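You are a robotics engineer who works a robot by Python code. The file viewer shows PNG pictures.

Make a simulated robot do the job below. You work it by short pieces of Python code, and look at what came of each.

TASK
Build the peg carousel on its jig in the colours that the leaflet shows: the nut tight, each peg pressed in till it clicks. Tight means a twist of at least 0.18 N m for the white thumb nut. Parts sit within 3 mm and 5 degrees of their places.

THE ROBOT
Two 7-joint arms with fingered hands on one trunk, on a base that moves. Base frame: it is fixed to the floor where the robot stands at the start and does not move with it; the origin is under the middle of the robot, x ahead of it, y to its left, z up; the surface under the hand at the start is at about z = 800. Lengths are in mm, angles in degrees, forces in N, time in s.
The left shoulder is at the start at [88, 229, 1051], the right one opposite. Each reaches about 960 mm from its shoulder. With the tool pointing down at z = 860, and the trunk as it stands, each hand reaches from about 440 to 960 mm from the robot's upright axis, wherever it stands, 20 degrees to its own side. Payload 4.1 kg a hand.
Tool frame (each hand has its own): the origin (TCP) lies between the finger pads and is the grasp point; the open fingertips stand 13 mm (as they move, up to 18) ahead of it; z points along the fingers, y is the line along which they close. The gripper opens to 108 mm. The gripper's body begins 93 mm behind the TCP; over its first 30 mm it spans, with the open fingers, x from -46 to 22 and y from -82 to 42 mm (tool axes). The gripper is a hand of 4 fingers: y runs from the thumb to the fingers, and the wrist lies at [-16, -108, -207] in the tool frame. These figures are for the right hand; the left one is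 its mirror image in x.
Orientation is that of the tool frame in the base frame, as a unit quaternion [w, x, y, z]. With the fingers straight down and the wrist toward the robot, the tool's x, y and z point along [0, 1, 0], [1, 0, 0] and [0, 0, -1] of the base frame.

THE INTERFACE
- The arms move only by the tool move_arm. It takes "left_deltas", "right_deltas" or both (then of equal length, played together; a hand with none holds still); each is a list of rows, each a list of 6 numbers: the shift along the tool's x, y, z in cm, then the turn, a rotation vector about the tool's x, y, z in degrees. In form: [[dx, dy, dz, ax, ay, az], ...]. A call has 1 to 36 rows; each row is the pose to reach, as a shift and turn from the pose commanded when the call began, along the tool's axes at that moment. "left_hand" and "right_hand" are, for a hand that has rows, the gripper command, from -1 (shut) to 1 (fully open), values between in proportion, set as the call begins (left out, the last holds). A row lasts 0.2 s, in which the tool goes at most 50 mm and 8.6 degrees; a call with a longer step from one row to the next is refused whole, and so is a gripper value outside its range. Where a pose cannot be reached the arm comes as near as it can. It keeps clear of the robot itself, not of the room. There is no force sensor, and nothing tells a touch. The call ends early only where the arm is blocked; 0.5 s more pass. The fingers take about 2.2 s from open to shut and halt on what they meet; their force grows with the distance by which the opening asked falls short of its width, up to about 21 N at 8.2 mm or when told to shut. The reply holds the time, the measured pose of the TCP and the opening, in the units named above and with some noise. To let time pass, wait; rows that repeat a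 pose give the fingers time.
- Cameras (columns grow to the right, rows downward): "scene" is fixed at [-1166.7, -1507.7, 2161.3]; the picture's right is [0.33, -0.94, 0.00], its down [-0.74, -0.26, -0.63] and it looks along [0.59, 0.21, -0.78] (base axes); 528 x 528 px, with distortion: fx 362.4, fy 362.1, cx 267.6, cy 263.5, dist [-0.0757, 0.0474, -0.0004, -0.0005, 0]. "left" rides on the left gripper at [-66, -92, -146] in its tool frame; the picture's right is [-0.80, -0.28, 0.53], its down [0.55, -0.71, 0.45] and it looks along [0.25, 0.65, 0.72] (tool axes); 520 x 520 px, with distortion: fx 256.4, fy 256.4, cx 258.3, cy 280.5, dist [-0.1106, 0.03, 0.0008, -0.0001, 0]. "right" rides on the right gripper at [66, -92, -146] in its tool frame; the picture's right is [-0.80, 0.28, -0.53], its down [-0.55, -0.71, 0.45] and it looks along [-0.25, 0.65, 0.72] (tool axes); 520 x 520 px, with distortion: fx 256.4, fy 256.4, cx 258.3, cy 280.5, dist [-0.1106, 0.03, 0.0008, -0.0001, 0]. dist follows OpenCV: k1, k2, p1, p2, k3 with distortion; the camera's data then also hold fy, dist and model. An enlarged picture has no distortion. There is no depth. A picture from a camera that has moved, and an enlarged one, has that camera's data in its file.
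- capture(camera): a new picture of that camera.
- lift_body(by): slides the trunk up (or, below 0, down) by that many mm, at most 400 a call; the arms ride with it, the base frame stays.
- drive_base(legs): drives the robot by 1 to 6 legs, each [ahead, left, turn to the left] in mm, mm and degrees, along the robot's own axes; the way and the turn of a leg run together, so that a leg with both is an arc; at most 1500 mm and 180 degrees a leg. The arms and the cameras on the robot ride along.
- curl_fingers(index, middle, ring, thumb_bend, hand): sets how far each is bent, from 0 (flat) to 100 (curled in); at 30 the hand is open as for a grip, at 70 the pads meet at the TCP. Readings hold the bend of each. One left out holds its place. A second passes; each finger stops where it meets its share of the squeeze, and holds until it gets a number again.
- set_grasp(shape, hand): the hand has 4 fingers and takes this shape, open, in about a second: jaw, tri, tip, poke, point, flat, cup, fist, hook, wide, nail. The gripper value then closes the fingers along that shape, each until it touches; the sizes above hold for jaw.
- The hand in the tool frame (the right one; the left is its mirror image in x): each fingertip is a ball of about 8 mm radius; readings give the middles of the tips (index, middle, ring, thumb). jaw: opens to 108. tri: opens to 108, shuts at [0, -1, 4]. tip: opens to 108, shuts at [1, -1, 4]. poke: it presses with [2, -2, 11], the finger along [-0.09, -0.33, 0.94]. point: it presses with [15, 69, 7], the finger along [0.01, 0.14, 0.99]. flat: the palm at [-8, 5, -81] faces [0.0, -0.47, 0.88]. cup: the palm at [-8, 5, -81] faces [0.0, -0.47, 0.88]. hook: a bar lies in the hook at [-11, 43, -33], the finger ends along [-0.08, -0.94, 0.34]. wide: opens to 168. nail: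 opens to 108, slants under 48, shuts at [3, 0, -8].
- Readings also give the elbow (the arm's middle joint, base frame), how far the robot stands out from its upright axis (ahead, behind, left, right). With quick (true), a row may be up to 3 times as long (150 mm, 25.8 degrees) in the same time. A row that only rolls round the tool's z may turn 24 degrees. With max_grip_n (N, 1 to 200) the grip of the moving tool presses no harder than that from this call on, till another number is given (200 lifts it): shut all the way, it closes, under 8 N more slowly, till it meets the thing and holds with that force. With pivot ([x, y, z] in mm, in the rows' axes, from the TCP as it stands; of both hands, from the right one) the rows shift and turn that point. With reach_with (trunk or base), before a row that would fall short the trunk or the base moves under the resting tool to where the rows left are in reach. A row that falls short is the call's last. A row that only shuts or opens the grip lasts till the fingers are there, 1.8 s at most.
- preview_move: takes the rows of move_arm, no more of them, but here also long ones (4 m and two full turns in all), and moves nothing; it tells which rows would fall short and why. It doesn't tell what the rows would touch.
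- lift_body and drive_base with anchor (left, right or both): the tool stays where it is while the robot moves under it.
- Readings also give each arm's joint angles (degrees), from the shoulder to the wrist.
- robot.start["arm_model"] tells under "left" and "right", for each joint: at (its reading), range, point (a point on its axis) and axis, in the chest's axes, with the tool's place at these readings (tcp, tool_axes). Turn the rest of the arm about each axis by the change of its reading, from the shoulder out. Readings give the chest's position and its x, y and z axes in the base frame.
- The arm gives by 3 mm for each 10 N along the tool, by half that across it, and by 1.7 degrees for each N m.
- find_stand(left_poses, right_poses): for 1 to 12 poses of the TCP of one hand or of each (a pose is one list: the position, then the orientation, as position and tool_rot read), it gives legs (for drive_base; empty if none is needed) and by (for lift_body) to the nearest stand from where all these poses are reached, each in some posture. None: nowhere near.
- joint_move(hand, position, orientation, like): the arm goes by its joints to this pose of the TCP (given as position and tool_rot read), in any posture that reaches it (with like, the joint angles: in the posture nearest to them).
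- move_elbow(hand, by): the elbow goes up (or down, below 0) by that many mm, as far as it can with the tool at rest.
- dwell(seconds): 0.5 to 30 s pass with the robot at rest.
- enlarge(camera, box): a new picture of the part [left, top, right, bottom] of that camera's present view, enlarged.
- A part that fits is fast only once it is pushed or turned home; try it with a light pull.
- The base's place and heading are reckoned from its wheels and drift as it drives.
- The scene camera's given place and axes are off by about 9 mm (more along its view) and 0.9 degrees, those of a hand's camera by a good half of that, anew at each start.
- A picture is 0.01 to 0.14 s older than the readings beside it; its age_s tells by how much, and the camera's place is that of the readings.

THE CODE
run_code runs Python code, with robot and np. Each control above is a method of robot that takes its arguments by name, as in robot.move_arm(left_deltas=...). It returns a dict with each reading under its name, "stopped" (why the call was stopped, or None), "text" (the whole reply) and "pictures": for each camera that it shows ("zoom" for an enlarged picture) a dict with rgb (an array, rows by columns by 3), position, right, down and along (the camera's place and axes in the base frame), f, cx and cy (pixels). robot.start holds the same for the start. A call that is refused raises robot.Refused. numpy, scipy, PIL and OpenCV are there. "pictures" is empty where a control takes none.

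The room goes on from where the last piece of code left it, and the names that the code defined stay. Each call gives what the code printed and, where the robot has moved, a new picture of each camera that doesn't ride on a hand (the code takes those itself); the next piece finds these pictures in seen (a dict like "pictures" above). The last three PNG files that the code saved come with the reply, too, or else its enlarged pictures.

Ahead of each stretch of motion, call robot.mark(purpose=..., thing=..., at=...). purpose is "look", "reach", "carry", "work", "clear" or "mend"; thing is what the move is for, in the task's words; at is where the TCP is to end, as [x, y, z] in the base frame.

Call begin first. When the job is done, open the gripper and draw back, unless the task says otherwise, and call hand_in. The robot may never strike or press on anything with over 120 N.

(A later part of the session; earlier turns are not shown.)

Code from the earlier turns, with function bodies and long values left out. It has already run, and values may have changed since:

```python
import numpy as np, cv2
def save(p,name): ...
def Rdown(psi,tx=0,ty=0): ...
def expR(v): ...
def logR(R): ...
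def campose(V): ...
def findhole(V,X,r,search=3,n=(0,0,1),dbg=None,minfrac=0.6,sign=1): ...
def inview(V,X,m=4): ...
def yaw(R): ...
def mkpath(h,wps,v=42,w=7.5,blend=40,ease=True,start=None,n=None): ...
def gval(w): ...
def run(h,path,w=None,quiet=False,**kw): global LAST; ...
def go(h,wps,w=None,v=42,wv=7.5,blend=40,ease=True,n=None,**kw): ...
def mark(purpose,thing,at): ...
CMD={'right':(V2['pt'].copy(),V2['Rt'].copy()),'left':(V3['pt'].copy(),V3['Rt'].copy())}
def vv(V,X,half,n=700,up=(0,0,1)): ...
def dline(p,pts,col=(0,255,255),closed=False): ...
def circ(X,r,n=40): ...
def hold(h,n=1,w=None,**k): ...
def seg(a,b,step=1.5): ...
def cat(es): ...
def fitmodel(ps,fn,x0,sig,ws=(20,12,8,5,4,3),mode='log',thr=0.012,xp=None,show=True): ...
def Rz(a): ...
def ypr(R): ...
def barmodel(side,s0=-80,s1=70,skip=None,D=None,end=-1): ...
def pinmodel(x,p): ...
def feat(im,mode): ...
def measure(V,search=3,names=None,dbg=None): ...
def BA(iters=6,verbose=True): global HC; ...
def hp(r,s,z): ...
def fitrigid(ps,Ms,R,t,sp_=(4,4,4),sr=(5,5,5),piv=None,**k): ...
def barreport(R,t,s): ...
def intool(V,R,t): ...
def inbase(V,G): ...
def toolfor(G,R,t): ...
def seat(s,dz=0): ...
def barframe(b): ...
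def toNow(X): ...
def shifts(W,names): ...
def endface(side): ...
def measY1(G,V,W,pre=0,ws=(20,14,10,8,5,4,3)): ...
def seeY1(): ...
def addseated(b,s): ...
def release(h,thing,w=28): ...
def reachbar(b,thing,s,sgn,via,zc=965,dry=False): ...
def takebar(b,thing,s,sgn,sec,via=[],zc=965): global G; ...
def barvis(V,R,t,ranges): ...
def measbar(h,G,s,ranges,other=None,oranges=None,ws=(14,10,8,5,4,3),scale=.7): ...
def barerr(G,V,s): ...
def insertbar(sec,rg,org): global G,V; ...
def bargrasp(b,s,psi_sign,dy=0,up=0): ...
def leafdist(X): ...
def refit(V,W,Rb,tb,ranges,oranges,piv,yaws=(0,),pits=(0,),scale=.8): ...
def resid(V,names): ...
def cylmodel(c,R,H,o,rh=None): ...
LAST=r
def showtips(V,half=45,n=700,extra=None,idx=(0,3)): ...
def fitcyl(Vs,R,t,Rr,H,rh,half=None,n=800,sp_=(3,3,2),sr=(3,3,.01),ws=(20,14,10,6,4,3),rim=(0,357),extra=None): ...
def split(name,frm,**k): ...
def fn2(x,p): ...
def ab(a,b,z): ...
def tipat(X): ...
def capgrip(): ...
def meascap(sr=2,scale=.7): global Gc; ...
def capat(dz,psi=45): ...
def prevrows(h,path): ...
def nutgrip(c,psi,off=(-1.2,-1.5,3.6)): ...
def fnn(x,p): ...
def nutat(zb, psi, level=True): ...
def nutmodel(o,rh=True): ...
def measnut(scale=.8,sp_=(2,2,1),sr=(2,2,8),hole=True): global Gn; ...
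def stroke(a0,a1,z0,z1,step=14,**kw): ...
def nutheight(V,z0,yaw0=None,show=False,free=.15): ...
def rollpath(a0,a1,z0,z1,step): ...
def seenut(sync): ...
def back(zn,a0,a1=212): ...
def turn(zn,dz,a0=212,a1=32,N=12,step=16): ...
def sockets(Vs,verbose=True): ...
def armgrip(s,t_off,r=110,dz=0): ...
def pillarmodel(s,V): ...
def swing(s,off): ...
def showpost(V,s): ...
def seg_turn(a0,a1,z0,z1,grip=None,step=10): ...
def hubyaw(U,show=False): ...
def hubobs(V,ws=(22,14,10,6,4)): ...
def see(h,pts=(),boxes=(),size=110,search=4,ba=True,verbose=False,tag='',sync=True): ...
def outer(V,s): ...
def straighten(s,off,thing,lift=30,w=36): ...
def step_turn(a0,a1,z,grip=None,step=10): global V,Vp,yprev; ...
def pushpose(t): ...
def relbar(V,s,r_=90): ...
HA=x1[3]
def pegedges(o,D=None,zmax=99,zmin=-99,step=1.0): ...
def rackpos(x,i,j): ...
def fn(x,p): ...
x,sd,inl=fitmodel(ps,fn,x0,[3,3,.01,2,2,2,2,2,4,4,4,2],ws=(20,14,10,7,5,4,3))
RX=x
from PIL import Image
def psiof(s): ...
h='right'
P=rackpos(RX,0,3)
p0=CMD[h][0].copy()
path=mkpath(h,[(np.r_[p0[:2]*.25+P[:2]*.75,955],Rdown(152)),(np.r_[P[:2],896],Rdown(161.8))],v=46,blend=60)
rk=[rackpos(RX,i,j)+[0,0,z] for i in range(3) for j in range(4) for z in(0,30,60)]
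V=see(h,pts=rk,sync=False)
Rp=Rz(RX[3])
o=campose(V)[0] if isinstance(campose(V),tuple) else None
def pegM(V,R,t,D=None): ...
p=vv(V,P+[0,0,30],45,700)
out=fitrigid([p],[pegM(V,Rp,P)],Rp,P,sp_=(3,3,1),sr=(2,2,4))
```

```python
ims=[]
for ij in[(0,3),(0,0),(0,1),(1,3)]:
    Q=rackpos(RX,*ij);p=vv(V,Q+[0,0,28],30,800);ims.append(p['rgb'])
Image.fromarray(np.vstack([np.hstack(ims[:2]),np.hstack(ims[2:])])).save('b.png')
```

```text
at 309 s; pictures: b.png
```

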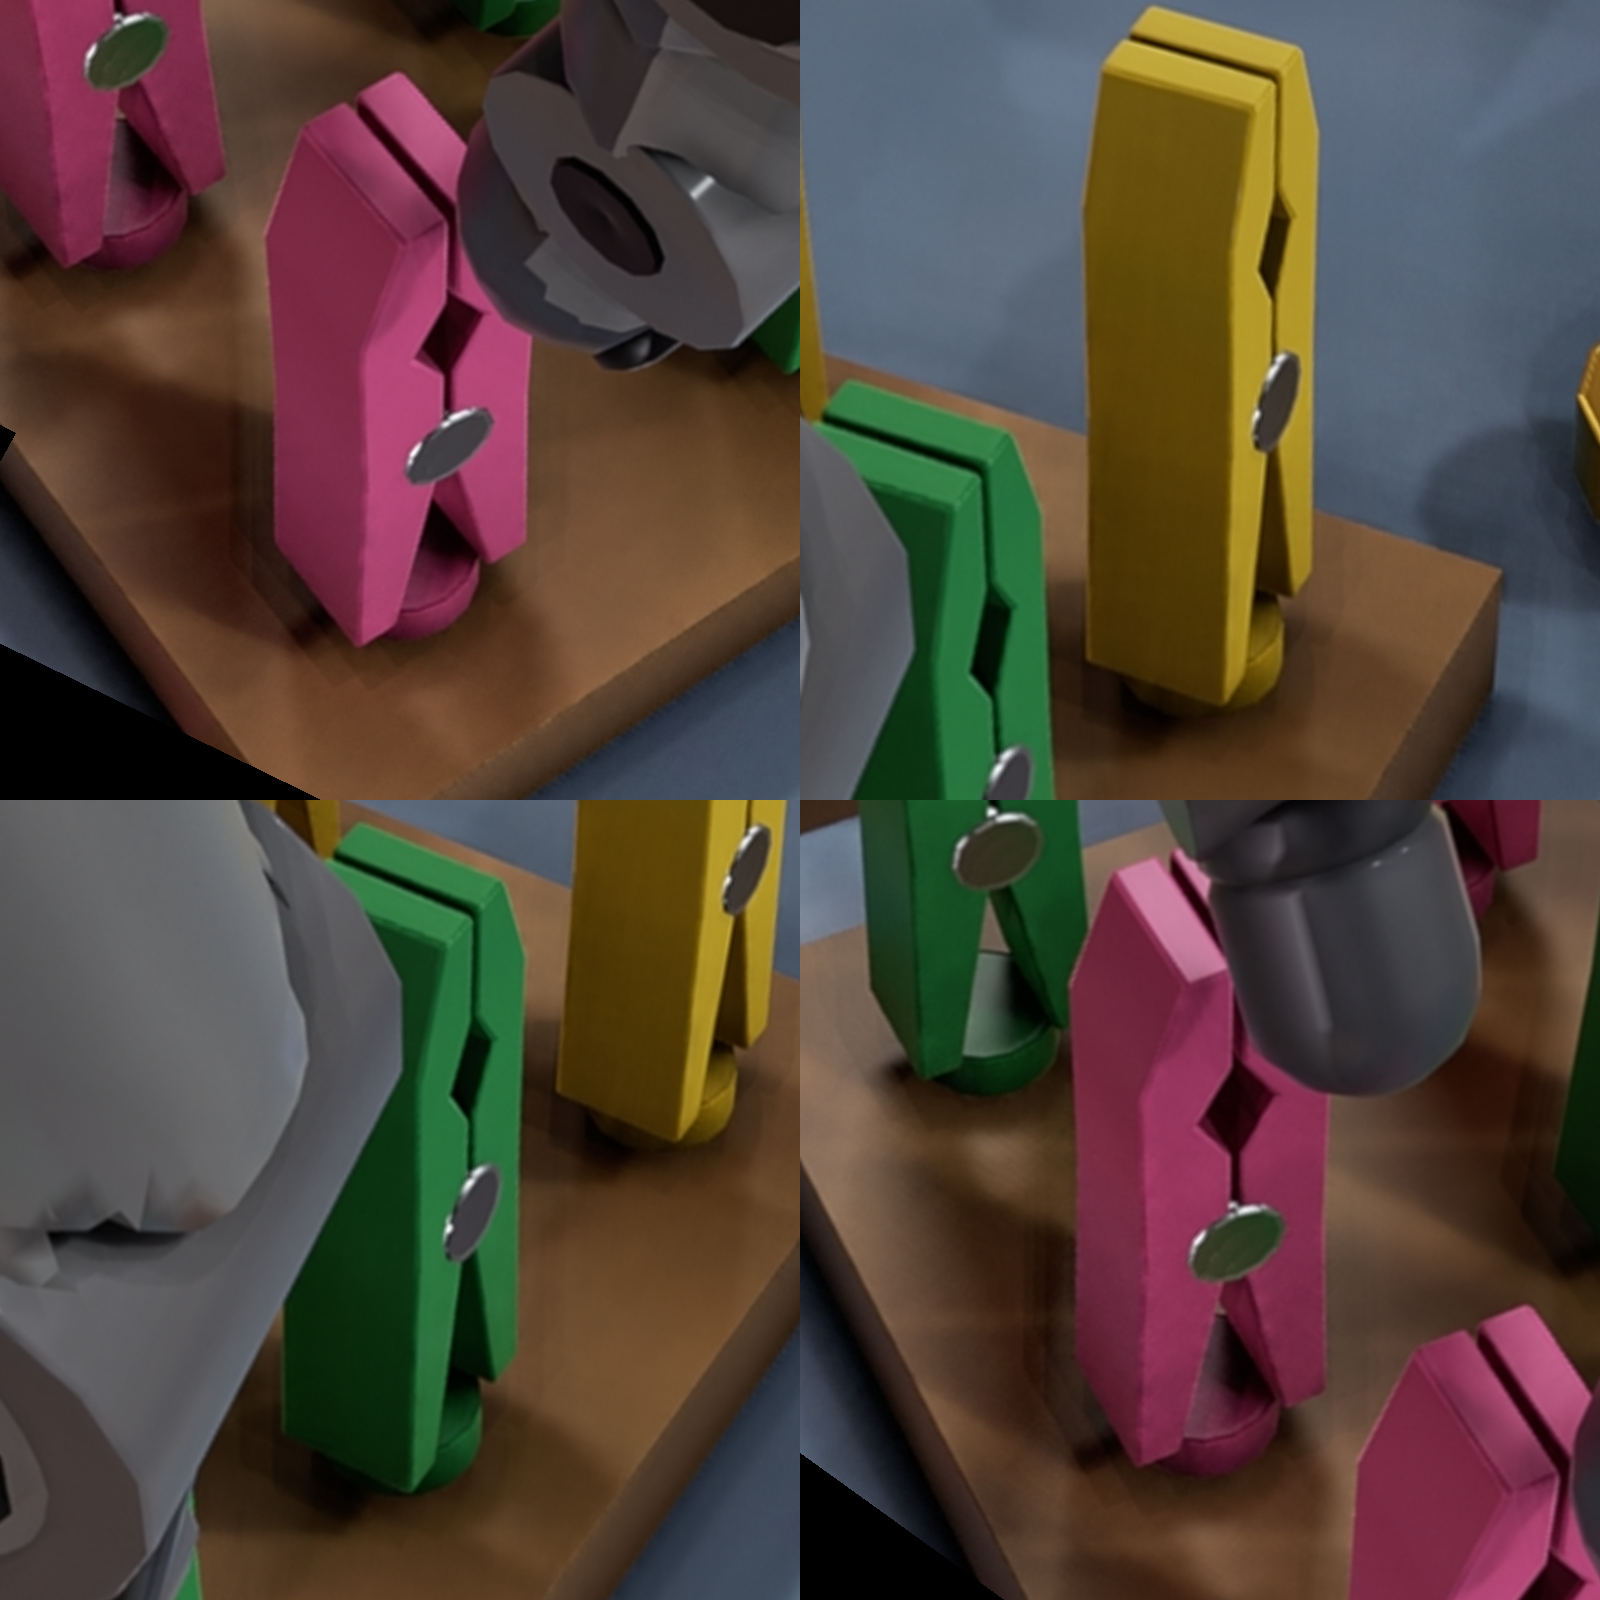

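```python
PN=['t','zb','w0','zw','ww','zs','ws','zt','wt','wi','za','zd','dh','dw','zp','rp','tp','rc']
PD=dict(t=6.0,zb=4.5,w0=8.0,zw=28,ww=7.2,zs=49.7,ws=7.7,zt=60,wt=4.1,wi=4.5,za=24,zd=43.5,dh=4.5,dw=2.8,zp=29,rp=3.5,tp=6.6,rc=6)
def sgm(a,b,n):
    a=np.array(a,float);b=np.array(b,float);return a+np.outer((np.arange(n)+.5)/n*.86+.07,b-a),np.tile((b-a)/np.linalg.norm(b-a),(n,1))
def pegedges(o,D=None,top=True,collar=True,stem=False):
    D=D or PD;t,zb,w0,zw,ww,zs,ws,zt,wt,wi,za,zd,dh,dw,zp,rp,tp,rc=[D[k] for k in PN];es=[]
    fx={s:o[0]*s>10 for s in(1,-1)};fy={s:o[1]*s>9 for s in(1,-1)}
    ft={s:(o[0]*s-8)*10+(o[2]-50)*3.6>30 for s in(1,-1)}
    for sx in(1,-1):
        for sy in(1,-1):
            if fx[sx] or fy[sy]:
                es.append(sgm([sx*w0,sy*t,zb],[sx*ww,sy*t,zw],18));es.append(sgm([sx*ww,sy*t,zw],[sx*ws,sy*t,zs],16))
            if top and(ft[sx] or fy[sy]):es.append(sgm([sx*ws,sy*t,zs],[sx*wt,sy*t,zt],10))
            if fy[sy]:
                es.append(sgm([sx*w0,sy*t,zb],[sx*wi,sy*t,zb],4))
                es.append(sgm([sx*wi,sy*t,zb],[sx*(wi*.25+.3),sy*t,zb+(za-zb)*.75],12))
                es.append(sgm([sx*.4,sy*t,zd-dh],[sx*dw,sy*t,zd],4));es.append(sgm([sx*.4,sy*t,zd+dh],[sx*dw,sy*t,zd],4))
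                if top:es.append(sgm([sx*.5,sy*t,zt],[sx*wt,sy*t,zt],3))
            elif top:es.append(sgm([sx*.5,sy*t,zt],[sx*wt,sy*t,zt],3))
        if top:es.append(sgm([sx*wt,-t,zt],[sx*wt,t,zt],10))
        if fx[sx]:es.append(sgm([sx*w0,-t,zb],[sx*w0,t,zb],14))
    for sy in(1,-1):
        if fy[sy]:
            a=np.radians(np.linspace(170,370,14));es.append((np.c_[rp*np.cos(a),np.full(14,sy*tp),zp+rp*np.sin(a)],np.c_[-np.sin(a),np.zeros(14),np.cos(a)]))
            if collar:
                a0=np.degrees(np.arctan2(o[1],o[0]));am=90*sy;am=am+round((a0-am)/360)*360
                a=np.radians(np.linspace(am-35,am+35,8));es.append((np.c_[rc*np.cos(a),rc*np.sin(a),np.zeros(8)],np.c_[-np.sin(a),np.cos(a),np.zeros(8)]))
    return cat(es)
IJ=[(0,3),(0,0),(0,1),(1,3),(2,3)]
oc=campose(V)[1]
ps=[vv(V,rackpos(RX,*ij)+[0,0,30],36,700) for ij in IJ]
def fn(x):
    D=dict(zip(PN,x[:len(PN)]));out=[];y=x[len(PN):]
    for k,ij in enumerate(IJ):
        Q=rackpos(RX,*ij);o=Rp.T@(oc-Q);M,T=pegedges(o,D);e=y[3+5*k:8+5*k]
        R=Rp@expR(np.radians(e[2:5]));out.append((M@R.T+Q+y[:3]+[e[0],e[1],0],T@R.T))
    return out
x0=np.r_[[PD[k] for k in PN],0,0,0,np.zeros(5*len(IJ))]
sig=np.r_[[.5,1,1,3,1,1,1,.05,1,1,3,2,1,1,2,.5,.5,.5],2,2,2,np.tile([.3,.3,.5,.5,3],len(IJ))]
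res=fitmodel(ps,fn,x0,sig,ws=(14,10,8,5,4,3))
x=res[0];print({k:round(v,2) for k,v in zip(PN,x)});print(res[1][:len(PN)].round(2));print(x[len(PN):len(PN)+3],x[len(PN)+3:].reshape(-1,5).round(2),res[2])
Image.fromarray(np.vstack([np.hstack([ps[0]['rgb'],ps[1]['rgb']]),np.hstack([ps[3]['rgb'],ps[4]['rgb']])])).save('b.png')
```

```text
Traceback (most recent call last):
  File "code117", line 40, in <module>
    res=fitmodel(ps,fn,x0,sig,ws=(14,10,8,5,4,3))
TypeError: fn() takes 1 positional argument but 2 were given
at 309 s; pictures: none, as the robot has not moved
```

```python
def fn(x,k):
    D=dict(zip(PN,x[:len(PN)]));y=x[len(PN):];ij=IJ[k]
    Q=rackpos(RX,*ij);o=Rp.T@(oc-Q);M,T=pegedges(o,D);e=y[3+5*k:8+5*k]
    R=Rp@expR(np.radians(e[2:5]));return (M@R.T+Q+y[:3]+[e[0],e[1],0],T@R.T)
try:
    res=fitmodel(ps,fn,x0,sig,ws=(14,10,8,5,4,3))
except Exception as e:
    import traceback;traceback.print_exc()
x=res[0];print({k:round(float(v),2) for k,v in zip(PN,x)});print(res[1][:len(PN)].round(2));print(x[len(PN):len(PN)+3],x[len(PN)+3:].reshape(-1,5).round(2),res[2])
Image.fromarray(np.vstack([np.hstack([ps[0]['rgb'],ps[1]['rgb']]),np.hstack([ps[3]['rgb'],ps[4]['rgb']])])).save('b.png')
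```

```text
Traceback (most recent call last):
  File "code118", line 6, in <module>
    res=fitmodel(ps,fn,x0,sig,ws=(14,10,8,5,4,3))
  File "<string>", line 36, in fitmodel
  File "code118", line 2, in fn
    D=dict(zip(PN,x[:len(PN)]));y=x[len(PN):];ij=IJ[k]
                                                 ~~^^^
TypeError: list indices must be integers or slices, not dict
Traceback (most recent call last):
  File "code118", line 9, in <module>
    x=res[0];print({k:round(float(v),2) for k,v in zip(PN,x)});print(res[1][:len(PN)].round(2));print(x[len(PN):len(PN)+3],x[len(PN)+3:].reshape(-1,5).round(2),res[2])
      ^^^
NameError: name 'res' is not defined
at 309 s; pictures: none, as the robot has not moved
```

```python
for k,p in enumerate(ps):p['k']=k
def fn(x,p):
    k=p['k'];D=dict(zip(PN,x[:len(PN)]));y=x[len(PN):];ij=IJ[k]
    Q=rackpos(RX,*ij);o=Rp.T@(oc-Q);M,T=pegedges(o,D);e=y[3+5*k:8+5*k]
    R=Rp@expR(np.radians(e[2:5]));return (M@R.T+Q+y[:3]+[e[0],e[1],0],T@R.T)
res=fitmodel(ps,fn,x0,sig,ws=(14,10,8,5,4,3))
x=res[0];print({k:round(float(v),2) for k,v in zip(PN,x)});print(res[1][:len(PN)].round(2));print(x[len(PN):len(PN)+3],x[len(PN)+3:].reshape(-1,5).round(2),res[2])
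Image.fromarray(np.vstack([np.hstack([ps[0]['rgb'],ps[1]['rgb']]),np.hstack([ps[3]['rgb'],ps[4]['rgb']])])).save('b.png')
```

```text
{'t': 5.81, 'zb': 5.05, 'w0': 8.42, 'zw': 30.46, 'ww': 7.3, 'zs': 49.43, 'ws': 7.34, 'zt': 60.0, 'wt': 3.69, 'wi': 4.73, 'za': 27.71, 'zd': 44.91, 'dh': 4.71, 'dw': 3.04, 'zp': 29.35, 'rp': 3.8, 'tp': 6.08, 'rc': 6.34}
[0.03 0.18 0.06 1.62 0.06 0.3  0.07 0.05 0.04 0.1  0.76 0.13 0.2  0.13 0.24 0.11 0.09 0.11]
[ 0.14 -0.06  0.25] [[ 0.01 -0.06 -0.04 -0.04  0.9 ]
 [-0.02  0.05 -0.04 -0.01  0.08]
 [ 0.02  0.05 -0.09  0.23  0.31]
 [-0.01 -0.07  0.11  0.03  1.64]
 [ 0.02  0.02 -0.07  0.16  0.88]] [np.float64(0.83), np.float64(0.94), np.float64(0.77), np.float64(0.81), np.float64(0.79)]
at 309 s; pictures: b.png
```

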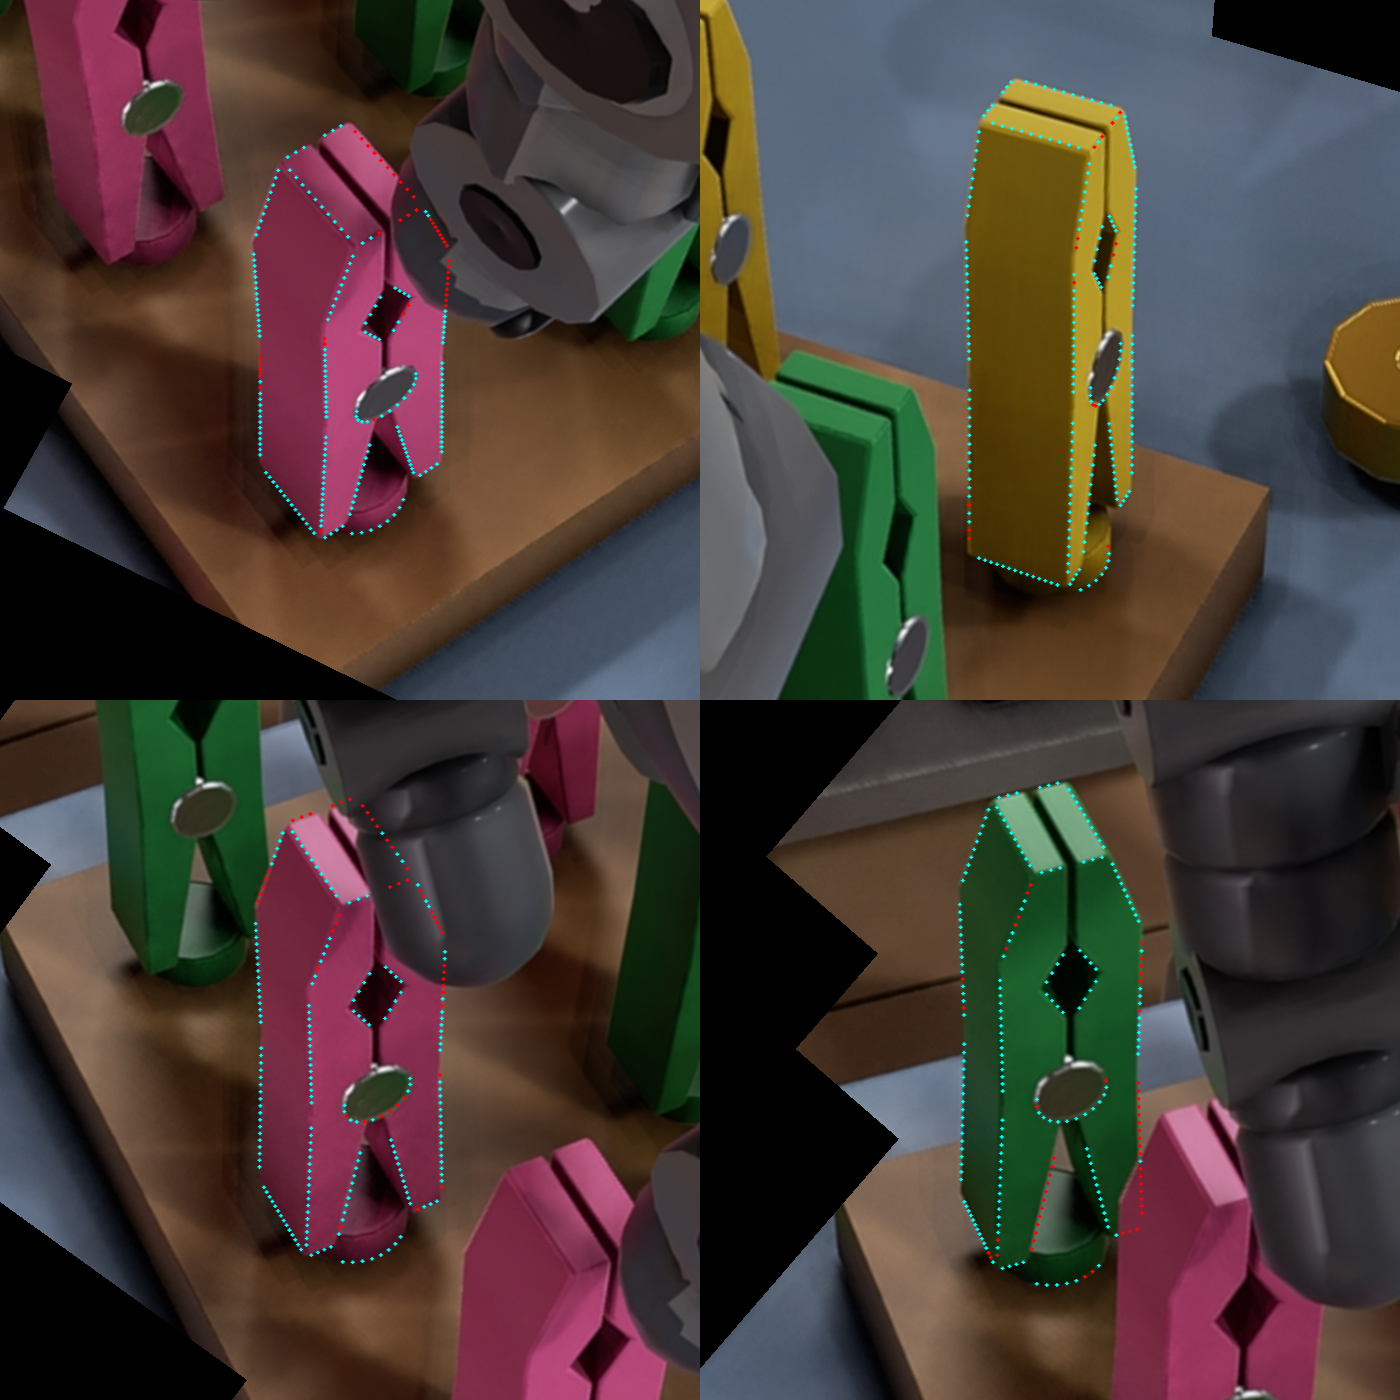

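```python
PD=dict(zip(PN,[float(v) for v in x[:len(PN)]]))
PC=np.array([-0.3,-0.6,3.7])
INRACK={(i,j) for i in range(3) for j in range(4)}
def rackfit(V,ij,show=True,others=None):
    """offset of the rack model in this view + own pose of peg ij"""
    oc=campose(V)[1]
    c=[q for q in INRACK if q!=ij and inview(V,rackpos(RX,*q)+[0,0,30])]
    # keep those on the camera's free side or far enough from the thumb
    def free(q):
        d=V['Rt'].T@(rackpos(RX,*q)-rackpos(RX,*ij));return d[0]>-5 or d[1]<-20 or (d[0]<-80 and d[1]<10)
    c=sorted([q for q in c if free(q)],key=lambda q:np.linalg.norm(rackpos(RX,*q)-rackpos(RX,*ij)))[:4] if others is None else others
    IJ=[ij]+c;ps=[vv(V,rackpos(RX,*q)+[0,0,30],36,600) for q in IJ]
    for k,p in enumerate(ps):p['k']=k
    def fn(y,p):
        k=p['k'];Q=rackpos(RX,*IJ[k]);M,T=pegedges(Rp.T@(oc-Q));e=y[3+5*k:8+5*k]
        R=Rp@expR(np.radians(e[2:5]));return (M@R.T+Q+y[:3]+[e[0],e[1],0],T@R.T)
    y,sd,inl=fitmodel(ps,fn,np.zeros(3+5*len(IJ)),np.r_[2,2,.7,np.tile([.25,.25,.4,.4,2],len(IJ))],ws=(22,14,9,6,4,3))
    Q=rackpos(RX,*ij)+y[:3]+[y[3],y[4],0];R=Rp@expR(np.radians(y[5:8]))
    if show:print('rack',IJ,'off',y[:3].round(2),'sd',sd[:3].round(2),'own',y[3:8].round(2),'inl',np.round(inl,2))
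    return R,Q,ps
def pickpose(R,Q,zg=46.5):
    a=R@[0,1,0];ps_=np.degrees(np.arctan2(a[1],a[0]));ps_=161.8+((ps_-161.8+90)%180-90);Rt=Rdown(ps_)
    return Q+R@[0,0,zg]-Rt@PC,Rt
R,Q,ps=rackfit(V,(0,3));T=pickpose(R,Q);print(T[0],yaw(T[1]),T[0]-V['pt'])
CMD[h]=(V['pt'].copy(),V['Rt'].copy())
r=go(h,[(T[0]+[0,0,20],T[1]),T],v=16,blend=6)
V=see(h,pts=[rackpos(RX,*q)+[0,0,z] for q in INRACK for z in(0,30,60)],sync=False)
R,Q,ps=rackfit(V,(0,3));print('pinch point in tool',V['Rt'].T@(Q+R@[0,0,46.5]-V['pt']))
save(ps[0],'a.png');save(vv(V,Q+[0,0,40],60,900),'b.png')
```

```text
rack [(0, 3), (1, 3), (0, 1), (2, 3), (0, 0)] off [ 0.11 -0.    0.16] sd [0.14 0.18 0.23] own [ 0.01 -0.07 -0.03 -0.04  0.89] inl [0.86 0.84 0.82 0.81 0.94]
[ 206.94 -617.12  864.36] 162.69758946074992 [  1.91  -0.46 -29.99]
right t=310.2 stop=None p=[ 209.  -616.1  863.2] err=[ 2.06  1.02 -1.16] rot_err=[-0.09 -0.07 -0.26] w=25.9 q=[19, 83, -60, 76, -78, 85, 9] tips=[0.4, 20.4, 3.5],[-1.1, -21.9, 2.7] chz=1339.4
view 134 right n=1 med=0.006 sd=[0.27 0.43 0.62] tcp=[ 207.32 -616.1   863.51] yaw=162.39 vs_cmd=[ 0.39  1.02 -0.85] [-0.18 -0.01 -0.31] hubyaw=0.00
rack [(0, 3), (1, 3), (0, 1), (2, 3), (0, 0)] off [ 0.39  0.32 -0.14] sd [0.14 0.18 0.2 ] own [-0.15 -0.06 -0.   -0.12  1.01] inl [0.83 0.58 0.79 0.74 0.94]
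pinch point in tool [ 0.35 -0.53  3.15]
at 310 s; pictures: scene, a.png, b.png
```

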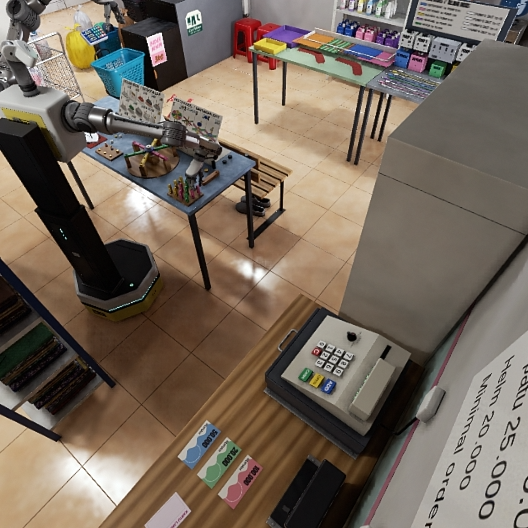

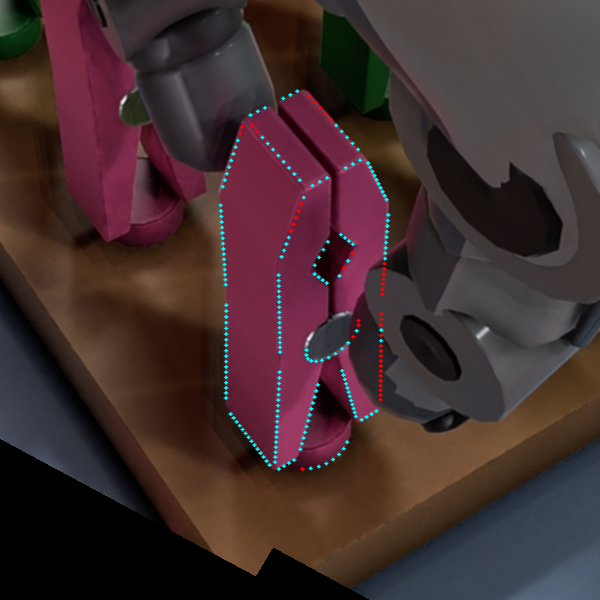

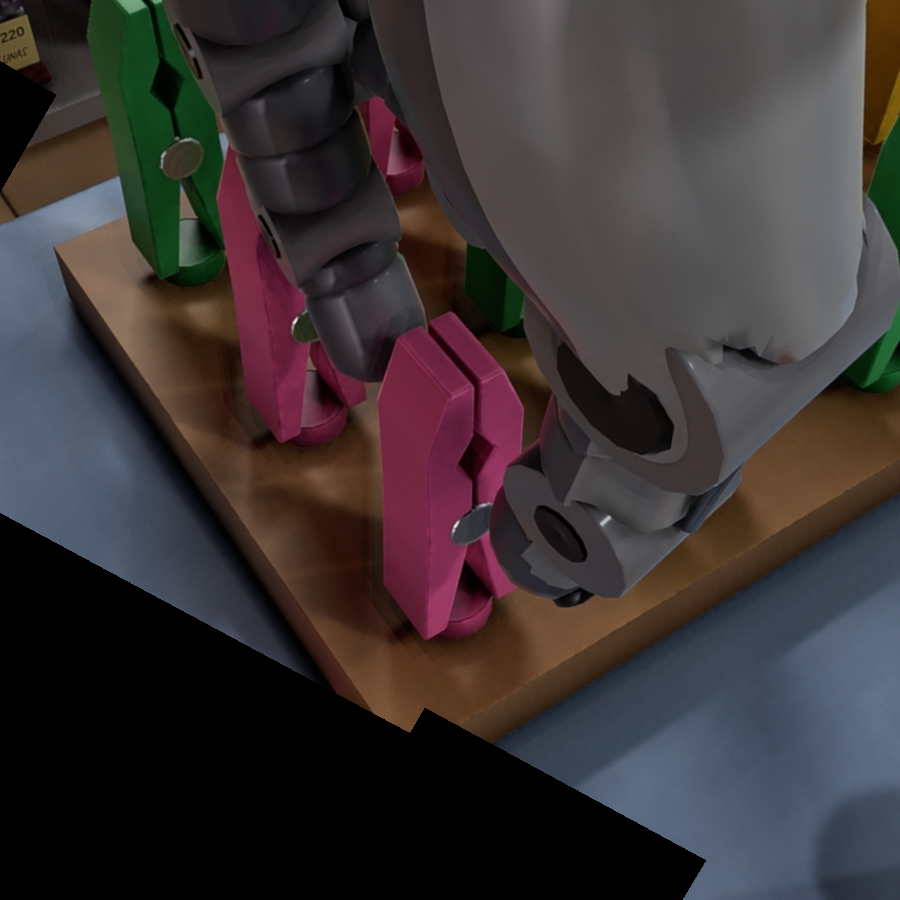

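```python
print(gval(0),gval(26),gval(108))
r=hold(h,3,w=0,max_grip_n=200)
V=see(h,pts=[rackpos(RX,*q)+[0,0,z] for q in INRACK for z in(0,30,60)],sync=False)
R,Q,ps=rackfit(V,(0,3));print('pinch point in tool',V['Rt'].T@(Q+R@[0,0,46.5]-V['pt']))
print(LAST['right_fingertips'],LAST['right_bend'])
save(ps[0],'a.png');save(vv(V,Q+[0,0,40],60,900),'b.png')
```

```text
-1.0 -0.5185185185185186 1.0
right t=311.9 stop=None p=[ 208.8 -616.2  863.1] err=[ 1.86  0.92 -1.26] rot_err=[-0.09 -0.07 -0.26] w=8.6 q=[19, 83, -60, 76, -78, 85, 9] tips=[1.3, 10.0, 4.0],[0.8, -12.2, 1.9] chz=1339.4
view 135 right n=1 med=0.005 sd=[0.26 0.43 0.62] tcp=[ 207.28 -616.19  863.44] yaw=162.41 vs_cmd=[ 0.34  0.93 -0.92] [-0.18  0.   -0.29] hubyaw=0.00
rack [(0, 3), (1, 3), (0, 1), (2, 3), (0, 0)] off [ 0.44  0.29 -0.1 ] sd [0.14 0.18 0.2 ] own [ 0.01 -0.2   0.41  0.54  2.52] inl [0.73 0.5  0.91 0.73 0.94]
pinch point in tool [ 0.9  -0.46  3.05]
[[1.3, 10.0, 4.0], [-10.3, -4.0, -56.5], [-27.1, -7.3, -66.0], [0.8, -12.2, 1.9]] [68.0, 97.0, 99.0, 66.0]
at 312 s; pictures: scene, a.png, b.png
```

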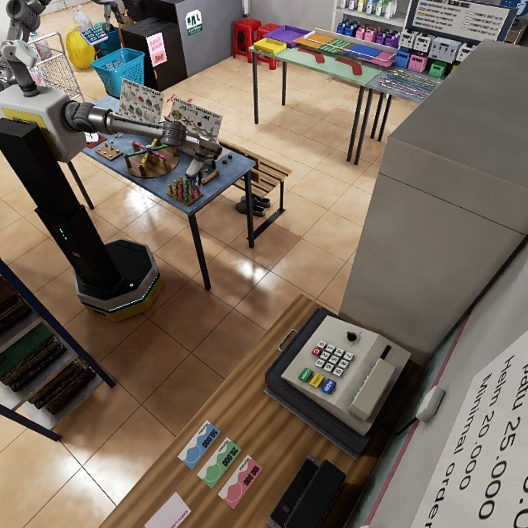

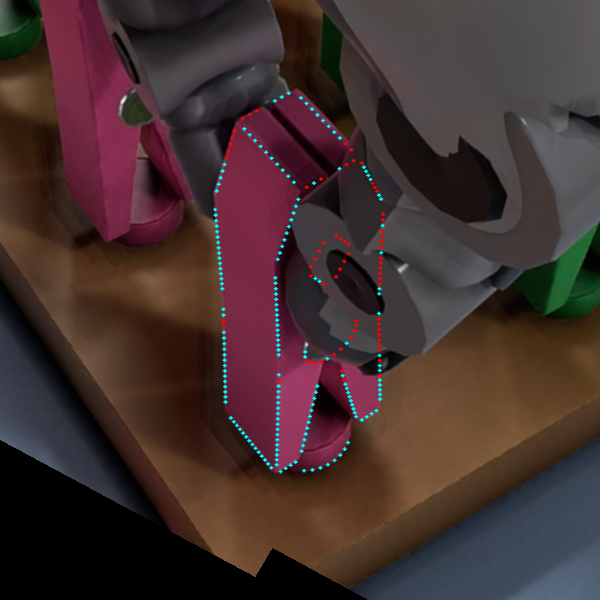

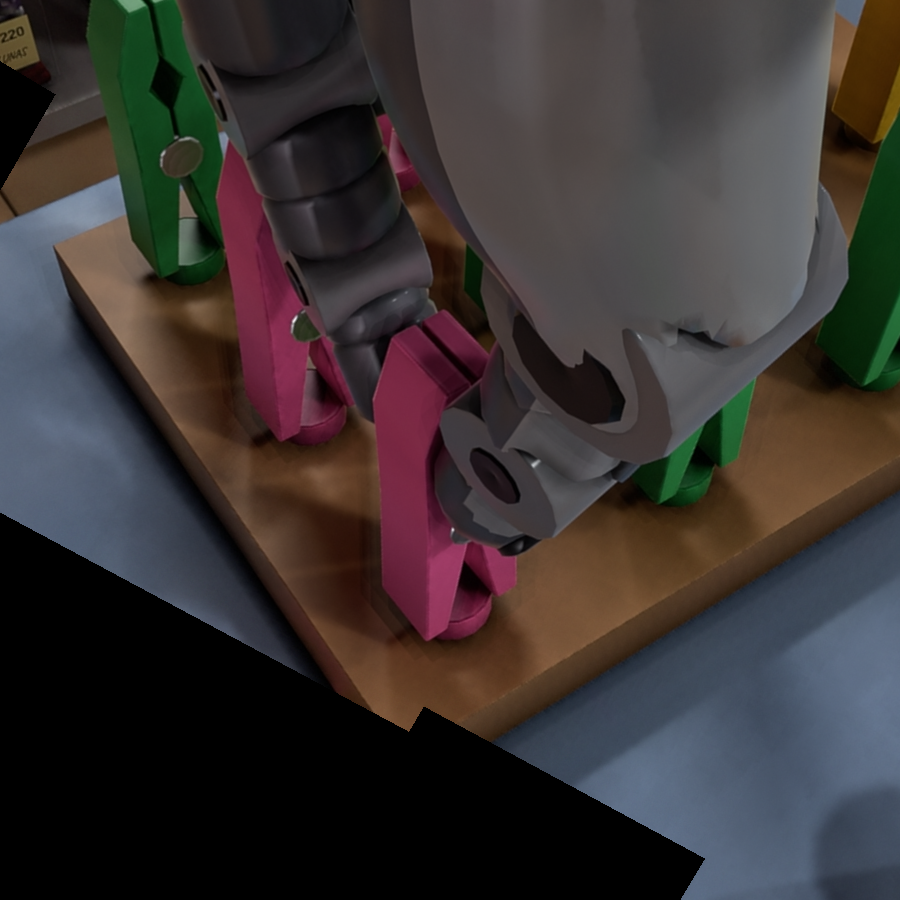

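```python
S=hp(90,0,896.65)
mark('carry','pink peg',np.r_[S[:2],947])
p0,R0=CMD[h]
path=[(p0+[0,0,z],R0) for z in(3,10,22,42,66,84,92)]
r=run(h,path)
def pegtool(V,G=None): 
    G=G or (np.diag([1.,-1,-1]),np.array([0.5,-0.8,49.6]))
    return V['Rt']@G[0],V['pt']+V['Rt']@G[1]
def pegpts(h,dz=(0,)):
    p,R=CMD[h];return [p+R@[x,y,z] for x in(-12,12) for y in(-12,12) for z in(-10,25,50,70)]
V=see(h,pts=pegpts(h),sync=False)
R,t=pegtool(V)
print(LAST['right_fingertips'])
save(vv(V,t+R@[0,0,15],36,900),'b.png')
```

```text
right t=313.8 stop=None p=[ 208.  -616.4  954.3] err=[ 1.06  0.72 -2.06] rot_err=[-0.18 -0.14 -0.26] w=8.3 q=[20, 93, -56, 86, -73, 89, 12] tips=[1.3, 10.0, 4.0],[0.8, -12.2, 1.9] chz=1339.4
view 136 right n=1 med=0.005 sd=[0.34 0.41 0.66] tcp=[ 207.82 -616.46  955.55] yaw=162.43 vs_cmd=[ 0.88  0.67 -0.81] [-0.25  0.04 -0.26] hubyaw=0.00
[[1.3, 10.0, 4.0], [-8.9, -2.4, -62.7], [-27.0, -4.2, -70.8], [0.8, -12.2, 1.9]]
at 314 s; pictures: scene, b.png
```

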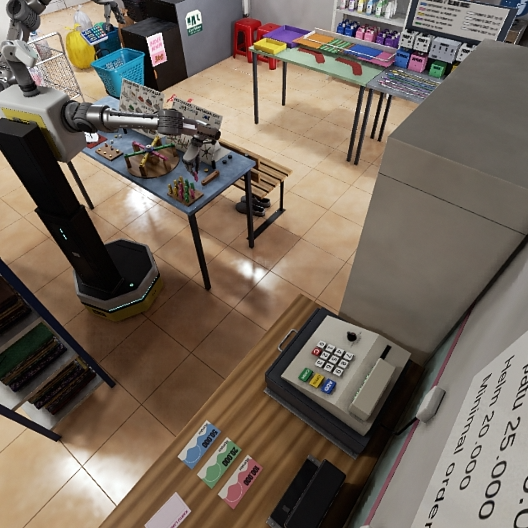

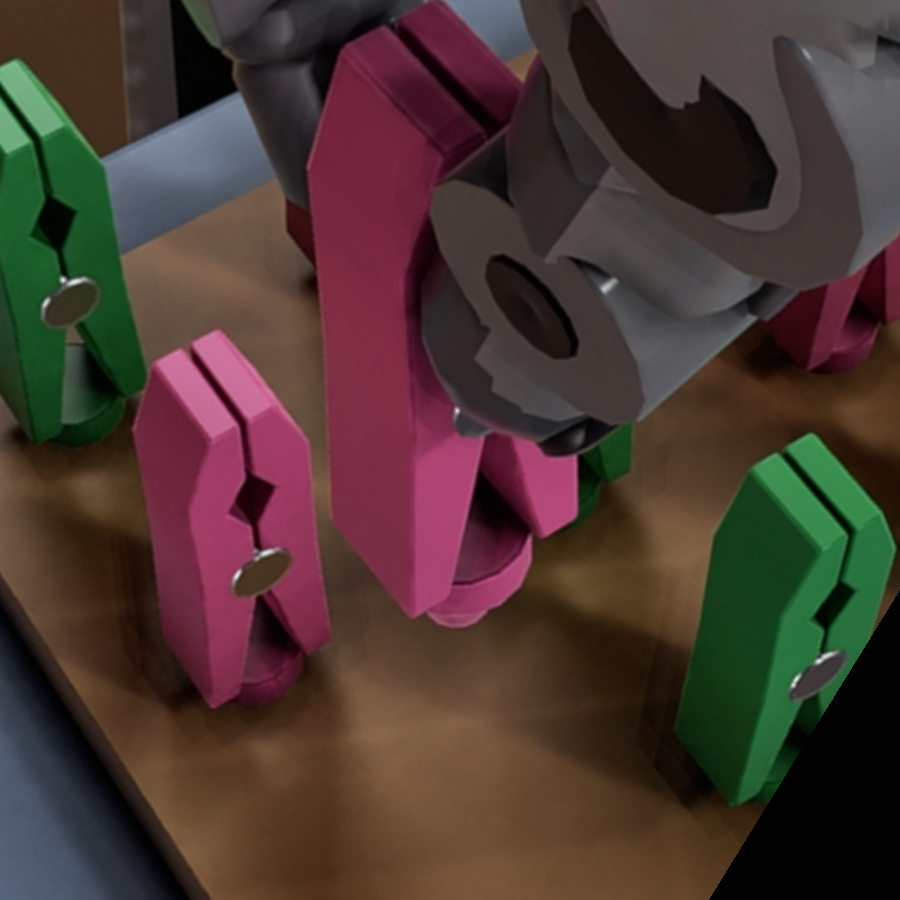

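```python
CD=dict(rc=6.0,z0=0.6,z1=4.8,rs=3.0,zs=-8.0)
def arcm(r,z,a0,a1,n):
    a=np.radians(np.linspace(a0,a1,n));return np.c_[r*np.cos(a),r*np.sin(a),np.full(n,z)],np.c_[-np.sin(a),np.cos(a),np.zeros(n)]
def heldedges(D=None,C=None,stem=True,collar=True):
    D=D or PD;C=C or CD;t,zb,w0,zw,ww,zs,ws,zt,wt,wi,za=[D[k] for k in PN[:11]]
    L=lambda a,b,f:np.array(a,float)*(1-f)+np.array(b,float)*f
    es=[sgm([w0,-t,zb],[ww,-t,zw],20),sgm([ww,-t,zw],[ws,-t,zs],16),sgm([ws,-t,zs],[wt,-t,zt],10),
        sgm([w0,t,zb],[ww,t,zw],18),sgm([w0,-t,zb],[w0,t,zb],16),sgm([w0,t,zb],[wi,t,zb],5),sgm([-w0,t,zb],[-wi,t,zb],5),
        sgm([wi,t,zb],L([wi,t,zb],[.4,t,za],.55),10),sgm([-wi,t,zb],L([-wi,t,zb],[-.4,t,za],.55),10),
        sgm([-w0,t,zb],L([-w0,t,zb],[-ww,t,zw],.35),8),sgm([.5,-t,zt],[wt,-t,zt],4),sgm([-.5,-t,zt],[-wt,-t,zt],4),sgm([-wt,-t,zt],[-wt,t*.4,zt],8)]
    if collar:es+=[arcm(C['rc'],C['z0'],85,135,10),arcm(C['rc'],C['z1'],65,125,10)]
    if stem:es+=[arcm(C['rs'],C['zs'],20,85,8)]
    return cat(es)
p=vv(V,t+R@[0,0,25],30,800)
def fn(x,p):
    C=dict(zip(CD,x[6:]));M,T=heldedges(C=C);Rr=R@expR(np.radians(x[3:6]));piv=np.array([0,0,46.5])
    return ((M-piv)@Rr.T+t+R@(piv+x[:3]),T@Rr.T)
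x,sd,inl=fitmodel([p],fn,np.r_[np.zeros(6),list(CD.values())],np.r_[1.5,.7,.4,3,3,5,.01,1,1,.01,2],ws=(16,10,7,5,4,3))
print(x.round(2),sd.round(2),inl);save(p,'a.png')
save(vv(V,t+R@[0,0,0],10,800),'b.png')
```

```text
[ 0.51 -0.56  0.08  1.93  0.76  2.33  6.    0.38  4.69  3.   -7.47] [0.15 0.25 0.33 0.18 0.12 0.31 0.01 0.39 0.24 0.01 0.31] [np.float64(0.83)]
at 314 s; pictures: a.png, b.png
```

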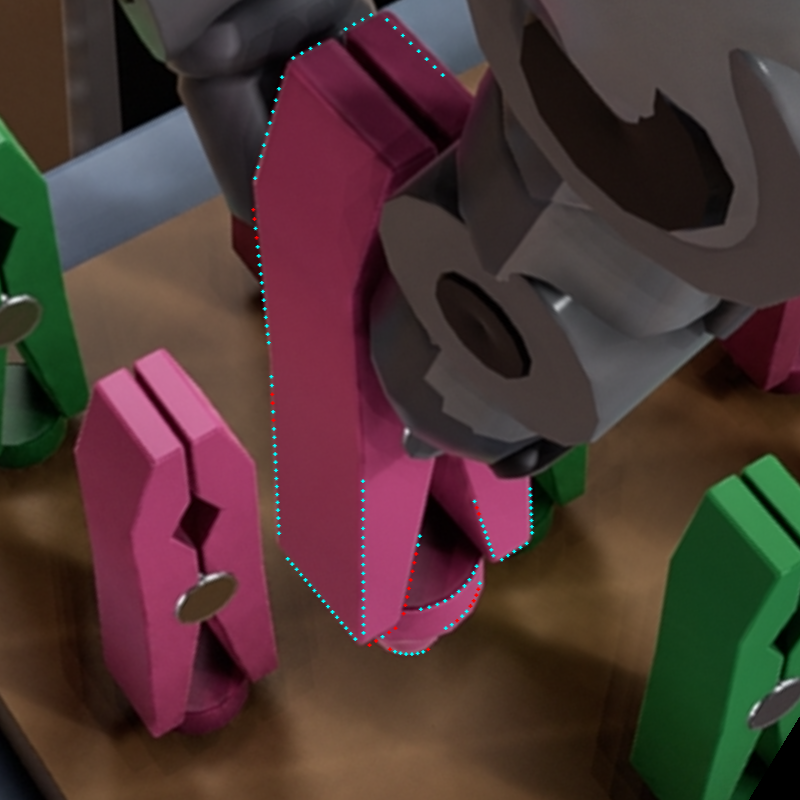

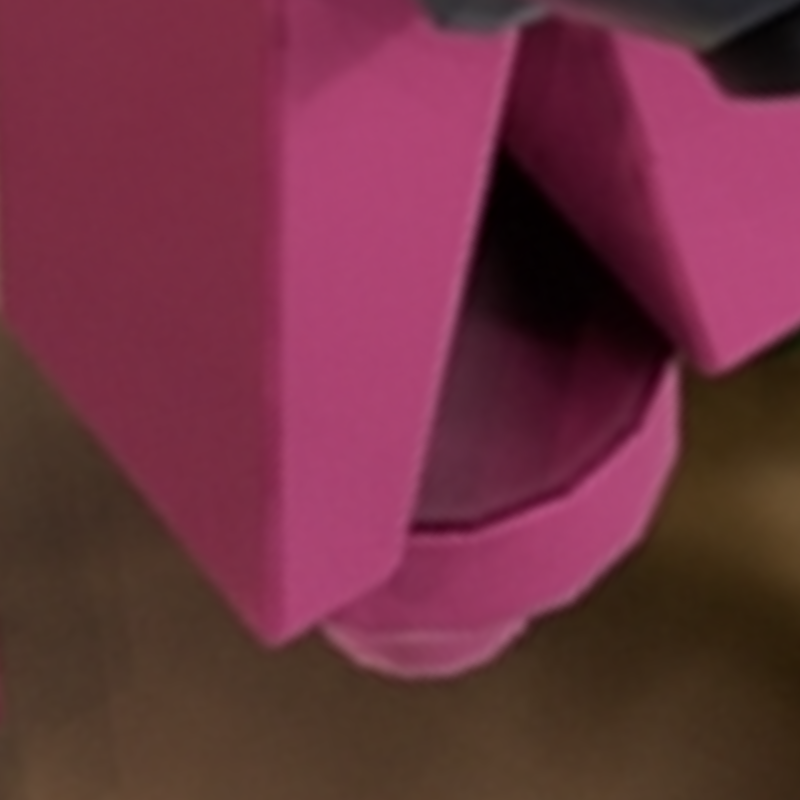

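```python
CD=dict(rc=6.0,z0=0.6,z1=4.7,rs=3.0,zs=-7.5)
PIV=np.array([0,0,46.5])
def fitheld(V,G,sp=(1.5,.7,.4),sr=(3,3,5),stem=True,collar=True,ws=(16,10,7,5,4,3),show=True):
    R,t=V['Rt']@G[0],V['pt']+V['Rt']@G[1];p=vv(V,t+R@[0,0,25],30,800);M,T=heldedges(stem=stem,collar=collar)
    def pose(x):
        Rr=R@expR(np.radians(x[3:6]));return Rr,t+R@(PIV+x[:3])-Rr@PIV
    def fn(x,p):
        Rr,tt=pose(x);return M@Rr.T+tt,T@Rr.T
    x,sd,inl=fitmodel([p],fn,np.zeros(6),np.r_[sp,sr],ws=ws)
    Rr,tt=pose(x);G=(V['Rt'].T@Rr,V['Rt'].T@(tt-V['pt']))
    if show:print('held: pinch pt',(G[1]+G[0]@PIV).round(2),'origin',G[1].round(2),'rot',np.degrees(logR(G[0]@np.diag([1.,-1,-1]))).round(2),'inl',np.round(inl,2),'sd',sd.round(2))
    return G,Rr,tt,p
G0=(np.diag([1.,-1,-1]),np.array([0.9,-0.5,49.55]))
G,R,t,p=fitheld(V,G0)
def pegR(s,off=0): return Rz(psiof(s)+90+off)      # peg x = tool x
def tool_for(G,R,t):
    Rt=R@G[0].T;return t-Rt@G[1],Rt
SOFF={0:(-.7,-.7),60:(1.3,2.4),120:(-.8,-1.3),180:(.5,1.15),240:(-.5,-.6),300:(1.1,1.1)}
def sockpos(r,s): return hp(r,s,896.65)+Rz(HA+s)@[0,SOFF[s][r>100],0]
S=sockpos(90,0)
T=tool_for(G,pegR(0),S+[0,0,21]);print(T[0],ypr(T[1]))
p0=CMD[h][0].copy()
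path=mkpath(h,[(np.r_[p0[:2]*.6+T[0][:2]*.4,1000],Rdown(138)),(np.r_[p0[:2]*.06+T[0][:2]*.94,995],T[1]),T],v=44,blend=50)
print(len(path),prevrows(h,path));print(np.array([q[0] for q in path]).round(0).tolist())
```

```text
held: pinch pt [0.73 0.01 2.83] origin [ 0.48 -1.92 49.29] rot [ 2.38 -0.26 -2.31] inl [0.74] sd [0.16 0.26 0.33 0.2  0.13 0.31]
[ 493.86 -178.63  966.98] [-170.5    -0.31  177.63]
14 every row is in reach
[[215.0, -605.0, 959.0], [237.0, -571.0, 968.0], [260.0, -536.0, 977.0], [283.0, -501.0, 985.0], [306.0, -466.0, 994.0], [329.0, -431.0, 999.0], [352.0, -395.0, 999.0], [375.0, -360.0, 998.0], [399.0, -324.0, 998.0], [422.0, -288.0, 997.0], [445.0, -253.0, 996.0], [468.0, -218.0, 994.0], [488.0, -188.0, 976.0], [494.0, -179.0, 967.0]]
at 314 s; pictures: scene
```

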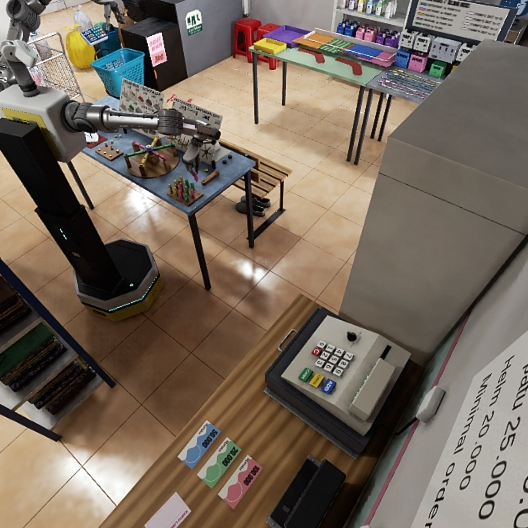

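```python
r=run(h,path)
def seepeg(S,extra=True):
    pts=pegpts(h)+[S+[dx,dy,0] for dx in(-10,10) for dy in(-10,10)]
    if extra:pts+=[hp(r_,s,896.65) for s in range(0,360,60) for r_ in(90,140)]
    return see(h,pts=pts,sync=False)
V=seepeg(S)
G,R,t,p=fitheld(V,G);save(p,'a.png')
_=sockets([V])
f=findhole(V,S,3.4,search=4);print(f)
print('stem tip',t+R@[0,0,-8],'R',np.degrees(logR(R@pegR(0).T)))
q=vv(V,S+[0,0,8],22,800);dline(q,circ(f[0],3.4),closed=True);save(q,'b.png');save(V['full'],'c.png')
```

```text
right t=317.3 stop=None p=[ 496.6 -178.4  965.5] err=[ 2.74  0.23 -1.48] rot_err=[ 0.17  0.09 -0.43] w=8.3 q=[50, 48, -58, 75, -71, 66, 103] tips=[1.3, 10.0, 4.0],[0.8, -10.8, 2.5] chz=1339.5
view 137 right n=104 med=0.167 sd=[0.23 0.2  0.24] tcp=[ 496.27 -177.79  965.67] yaw=99.15 vs_cmd=[ 2.41  0.84 -1.31] [ 0.08  0.26 -0.32] hubyaw=11.73
held: pinch pt [ 0.92 -0.38  2.98] origin [ 0.31 -2.05 49.45] rot [ 2.07 -0.72 -1.75] inl [0.74] sd [0.16 0.25 0.32 0.16 0.11 0.32]
Y2 90 [(137, [-0.41, -0.73])]
Y2 140 [(137, [-0.59, -0.76])]
P1 90 [(137, [-0.16, 0.93])]
P1 140 [(137, [-0.28, 1.85])]
G2 90 [(137, [-0.45, -0.82])]
G2 140 [(137, [-0.5, -1.37])]
Y1 90 [(137, [-0.03, 0.43])]
Y1 140 []
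P2 90 []
P2 140 []
G1 90 [(137, [-0.69, 0.89])]
G1 140 [(137, [-0.9, 1.71])]
(array([ 492.71, -178.75,  896.65]), np.float64(3.407638798238474), np.float64(1.0))
stem tip [ 495.48 -177.75  908.19] R [ 0.47 -0.12 -0.89]
at 317 s; pictures: scene, a.png, b.png, c.png
```

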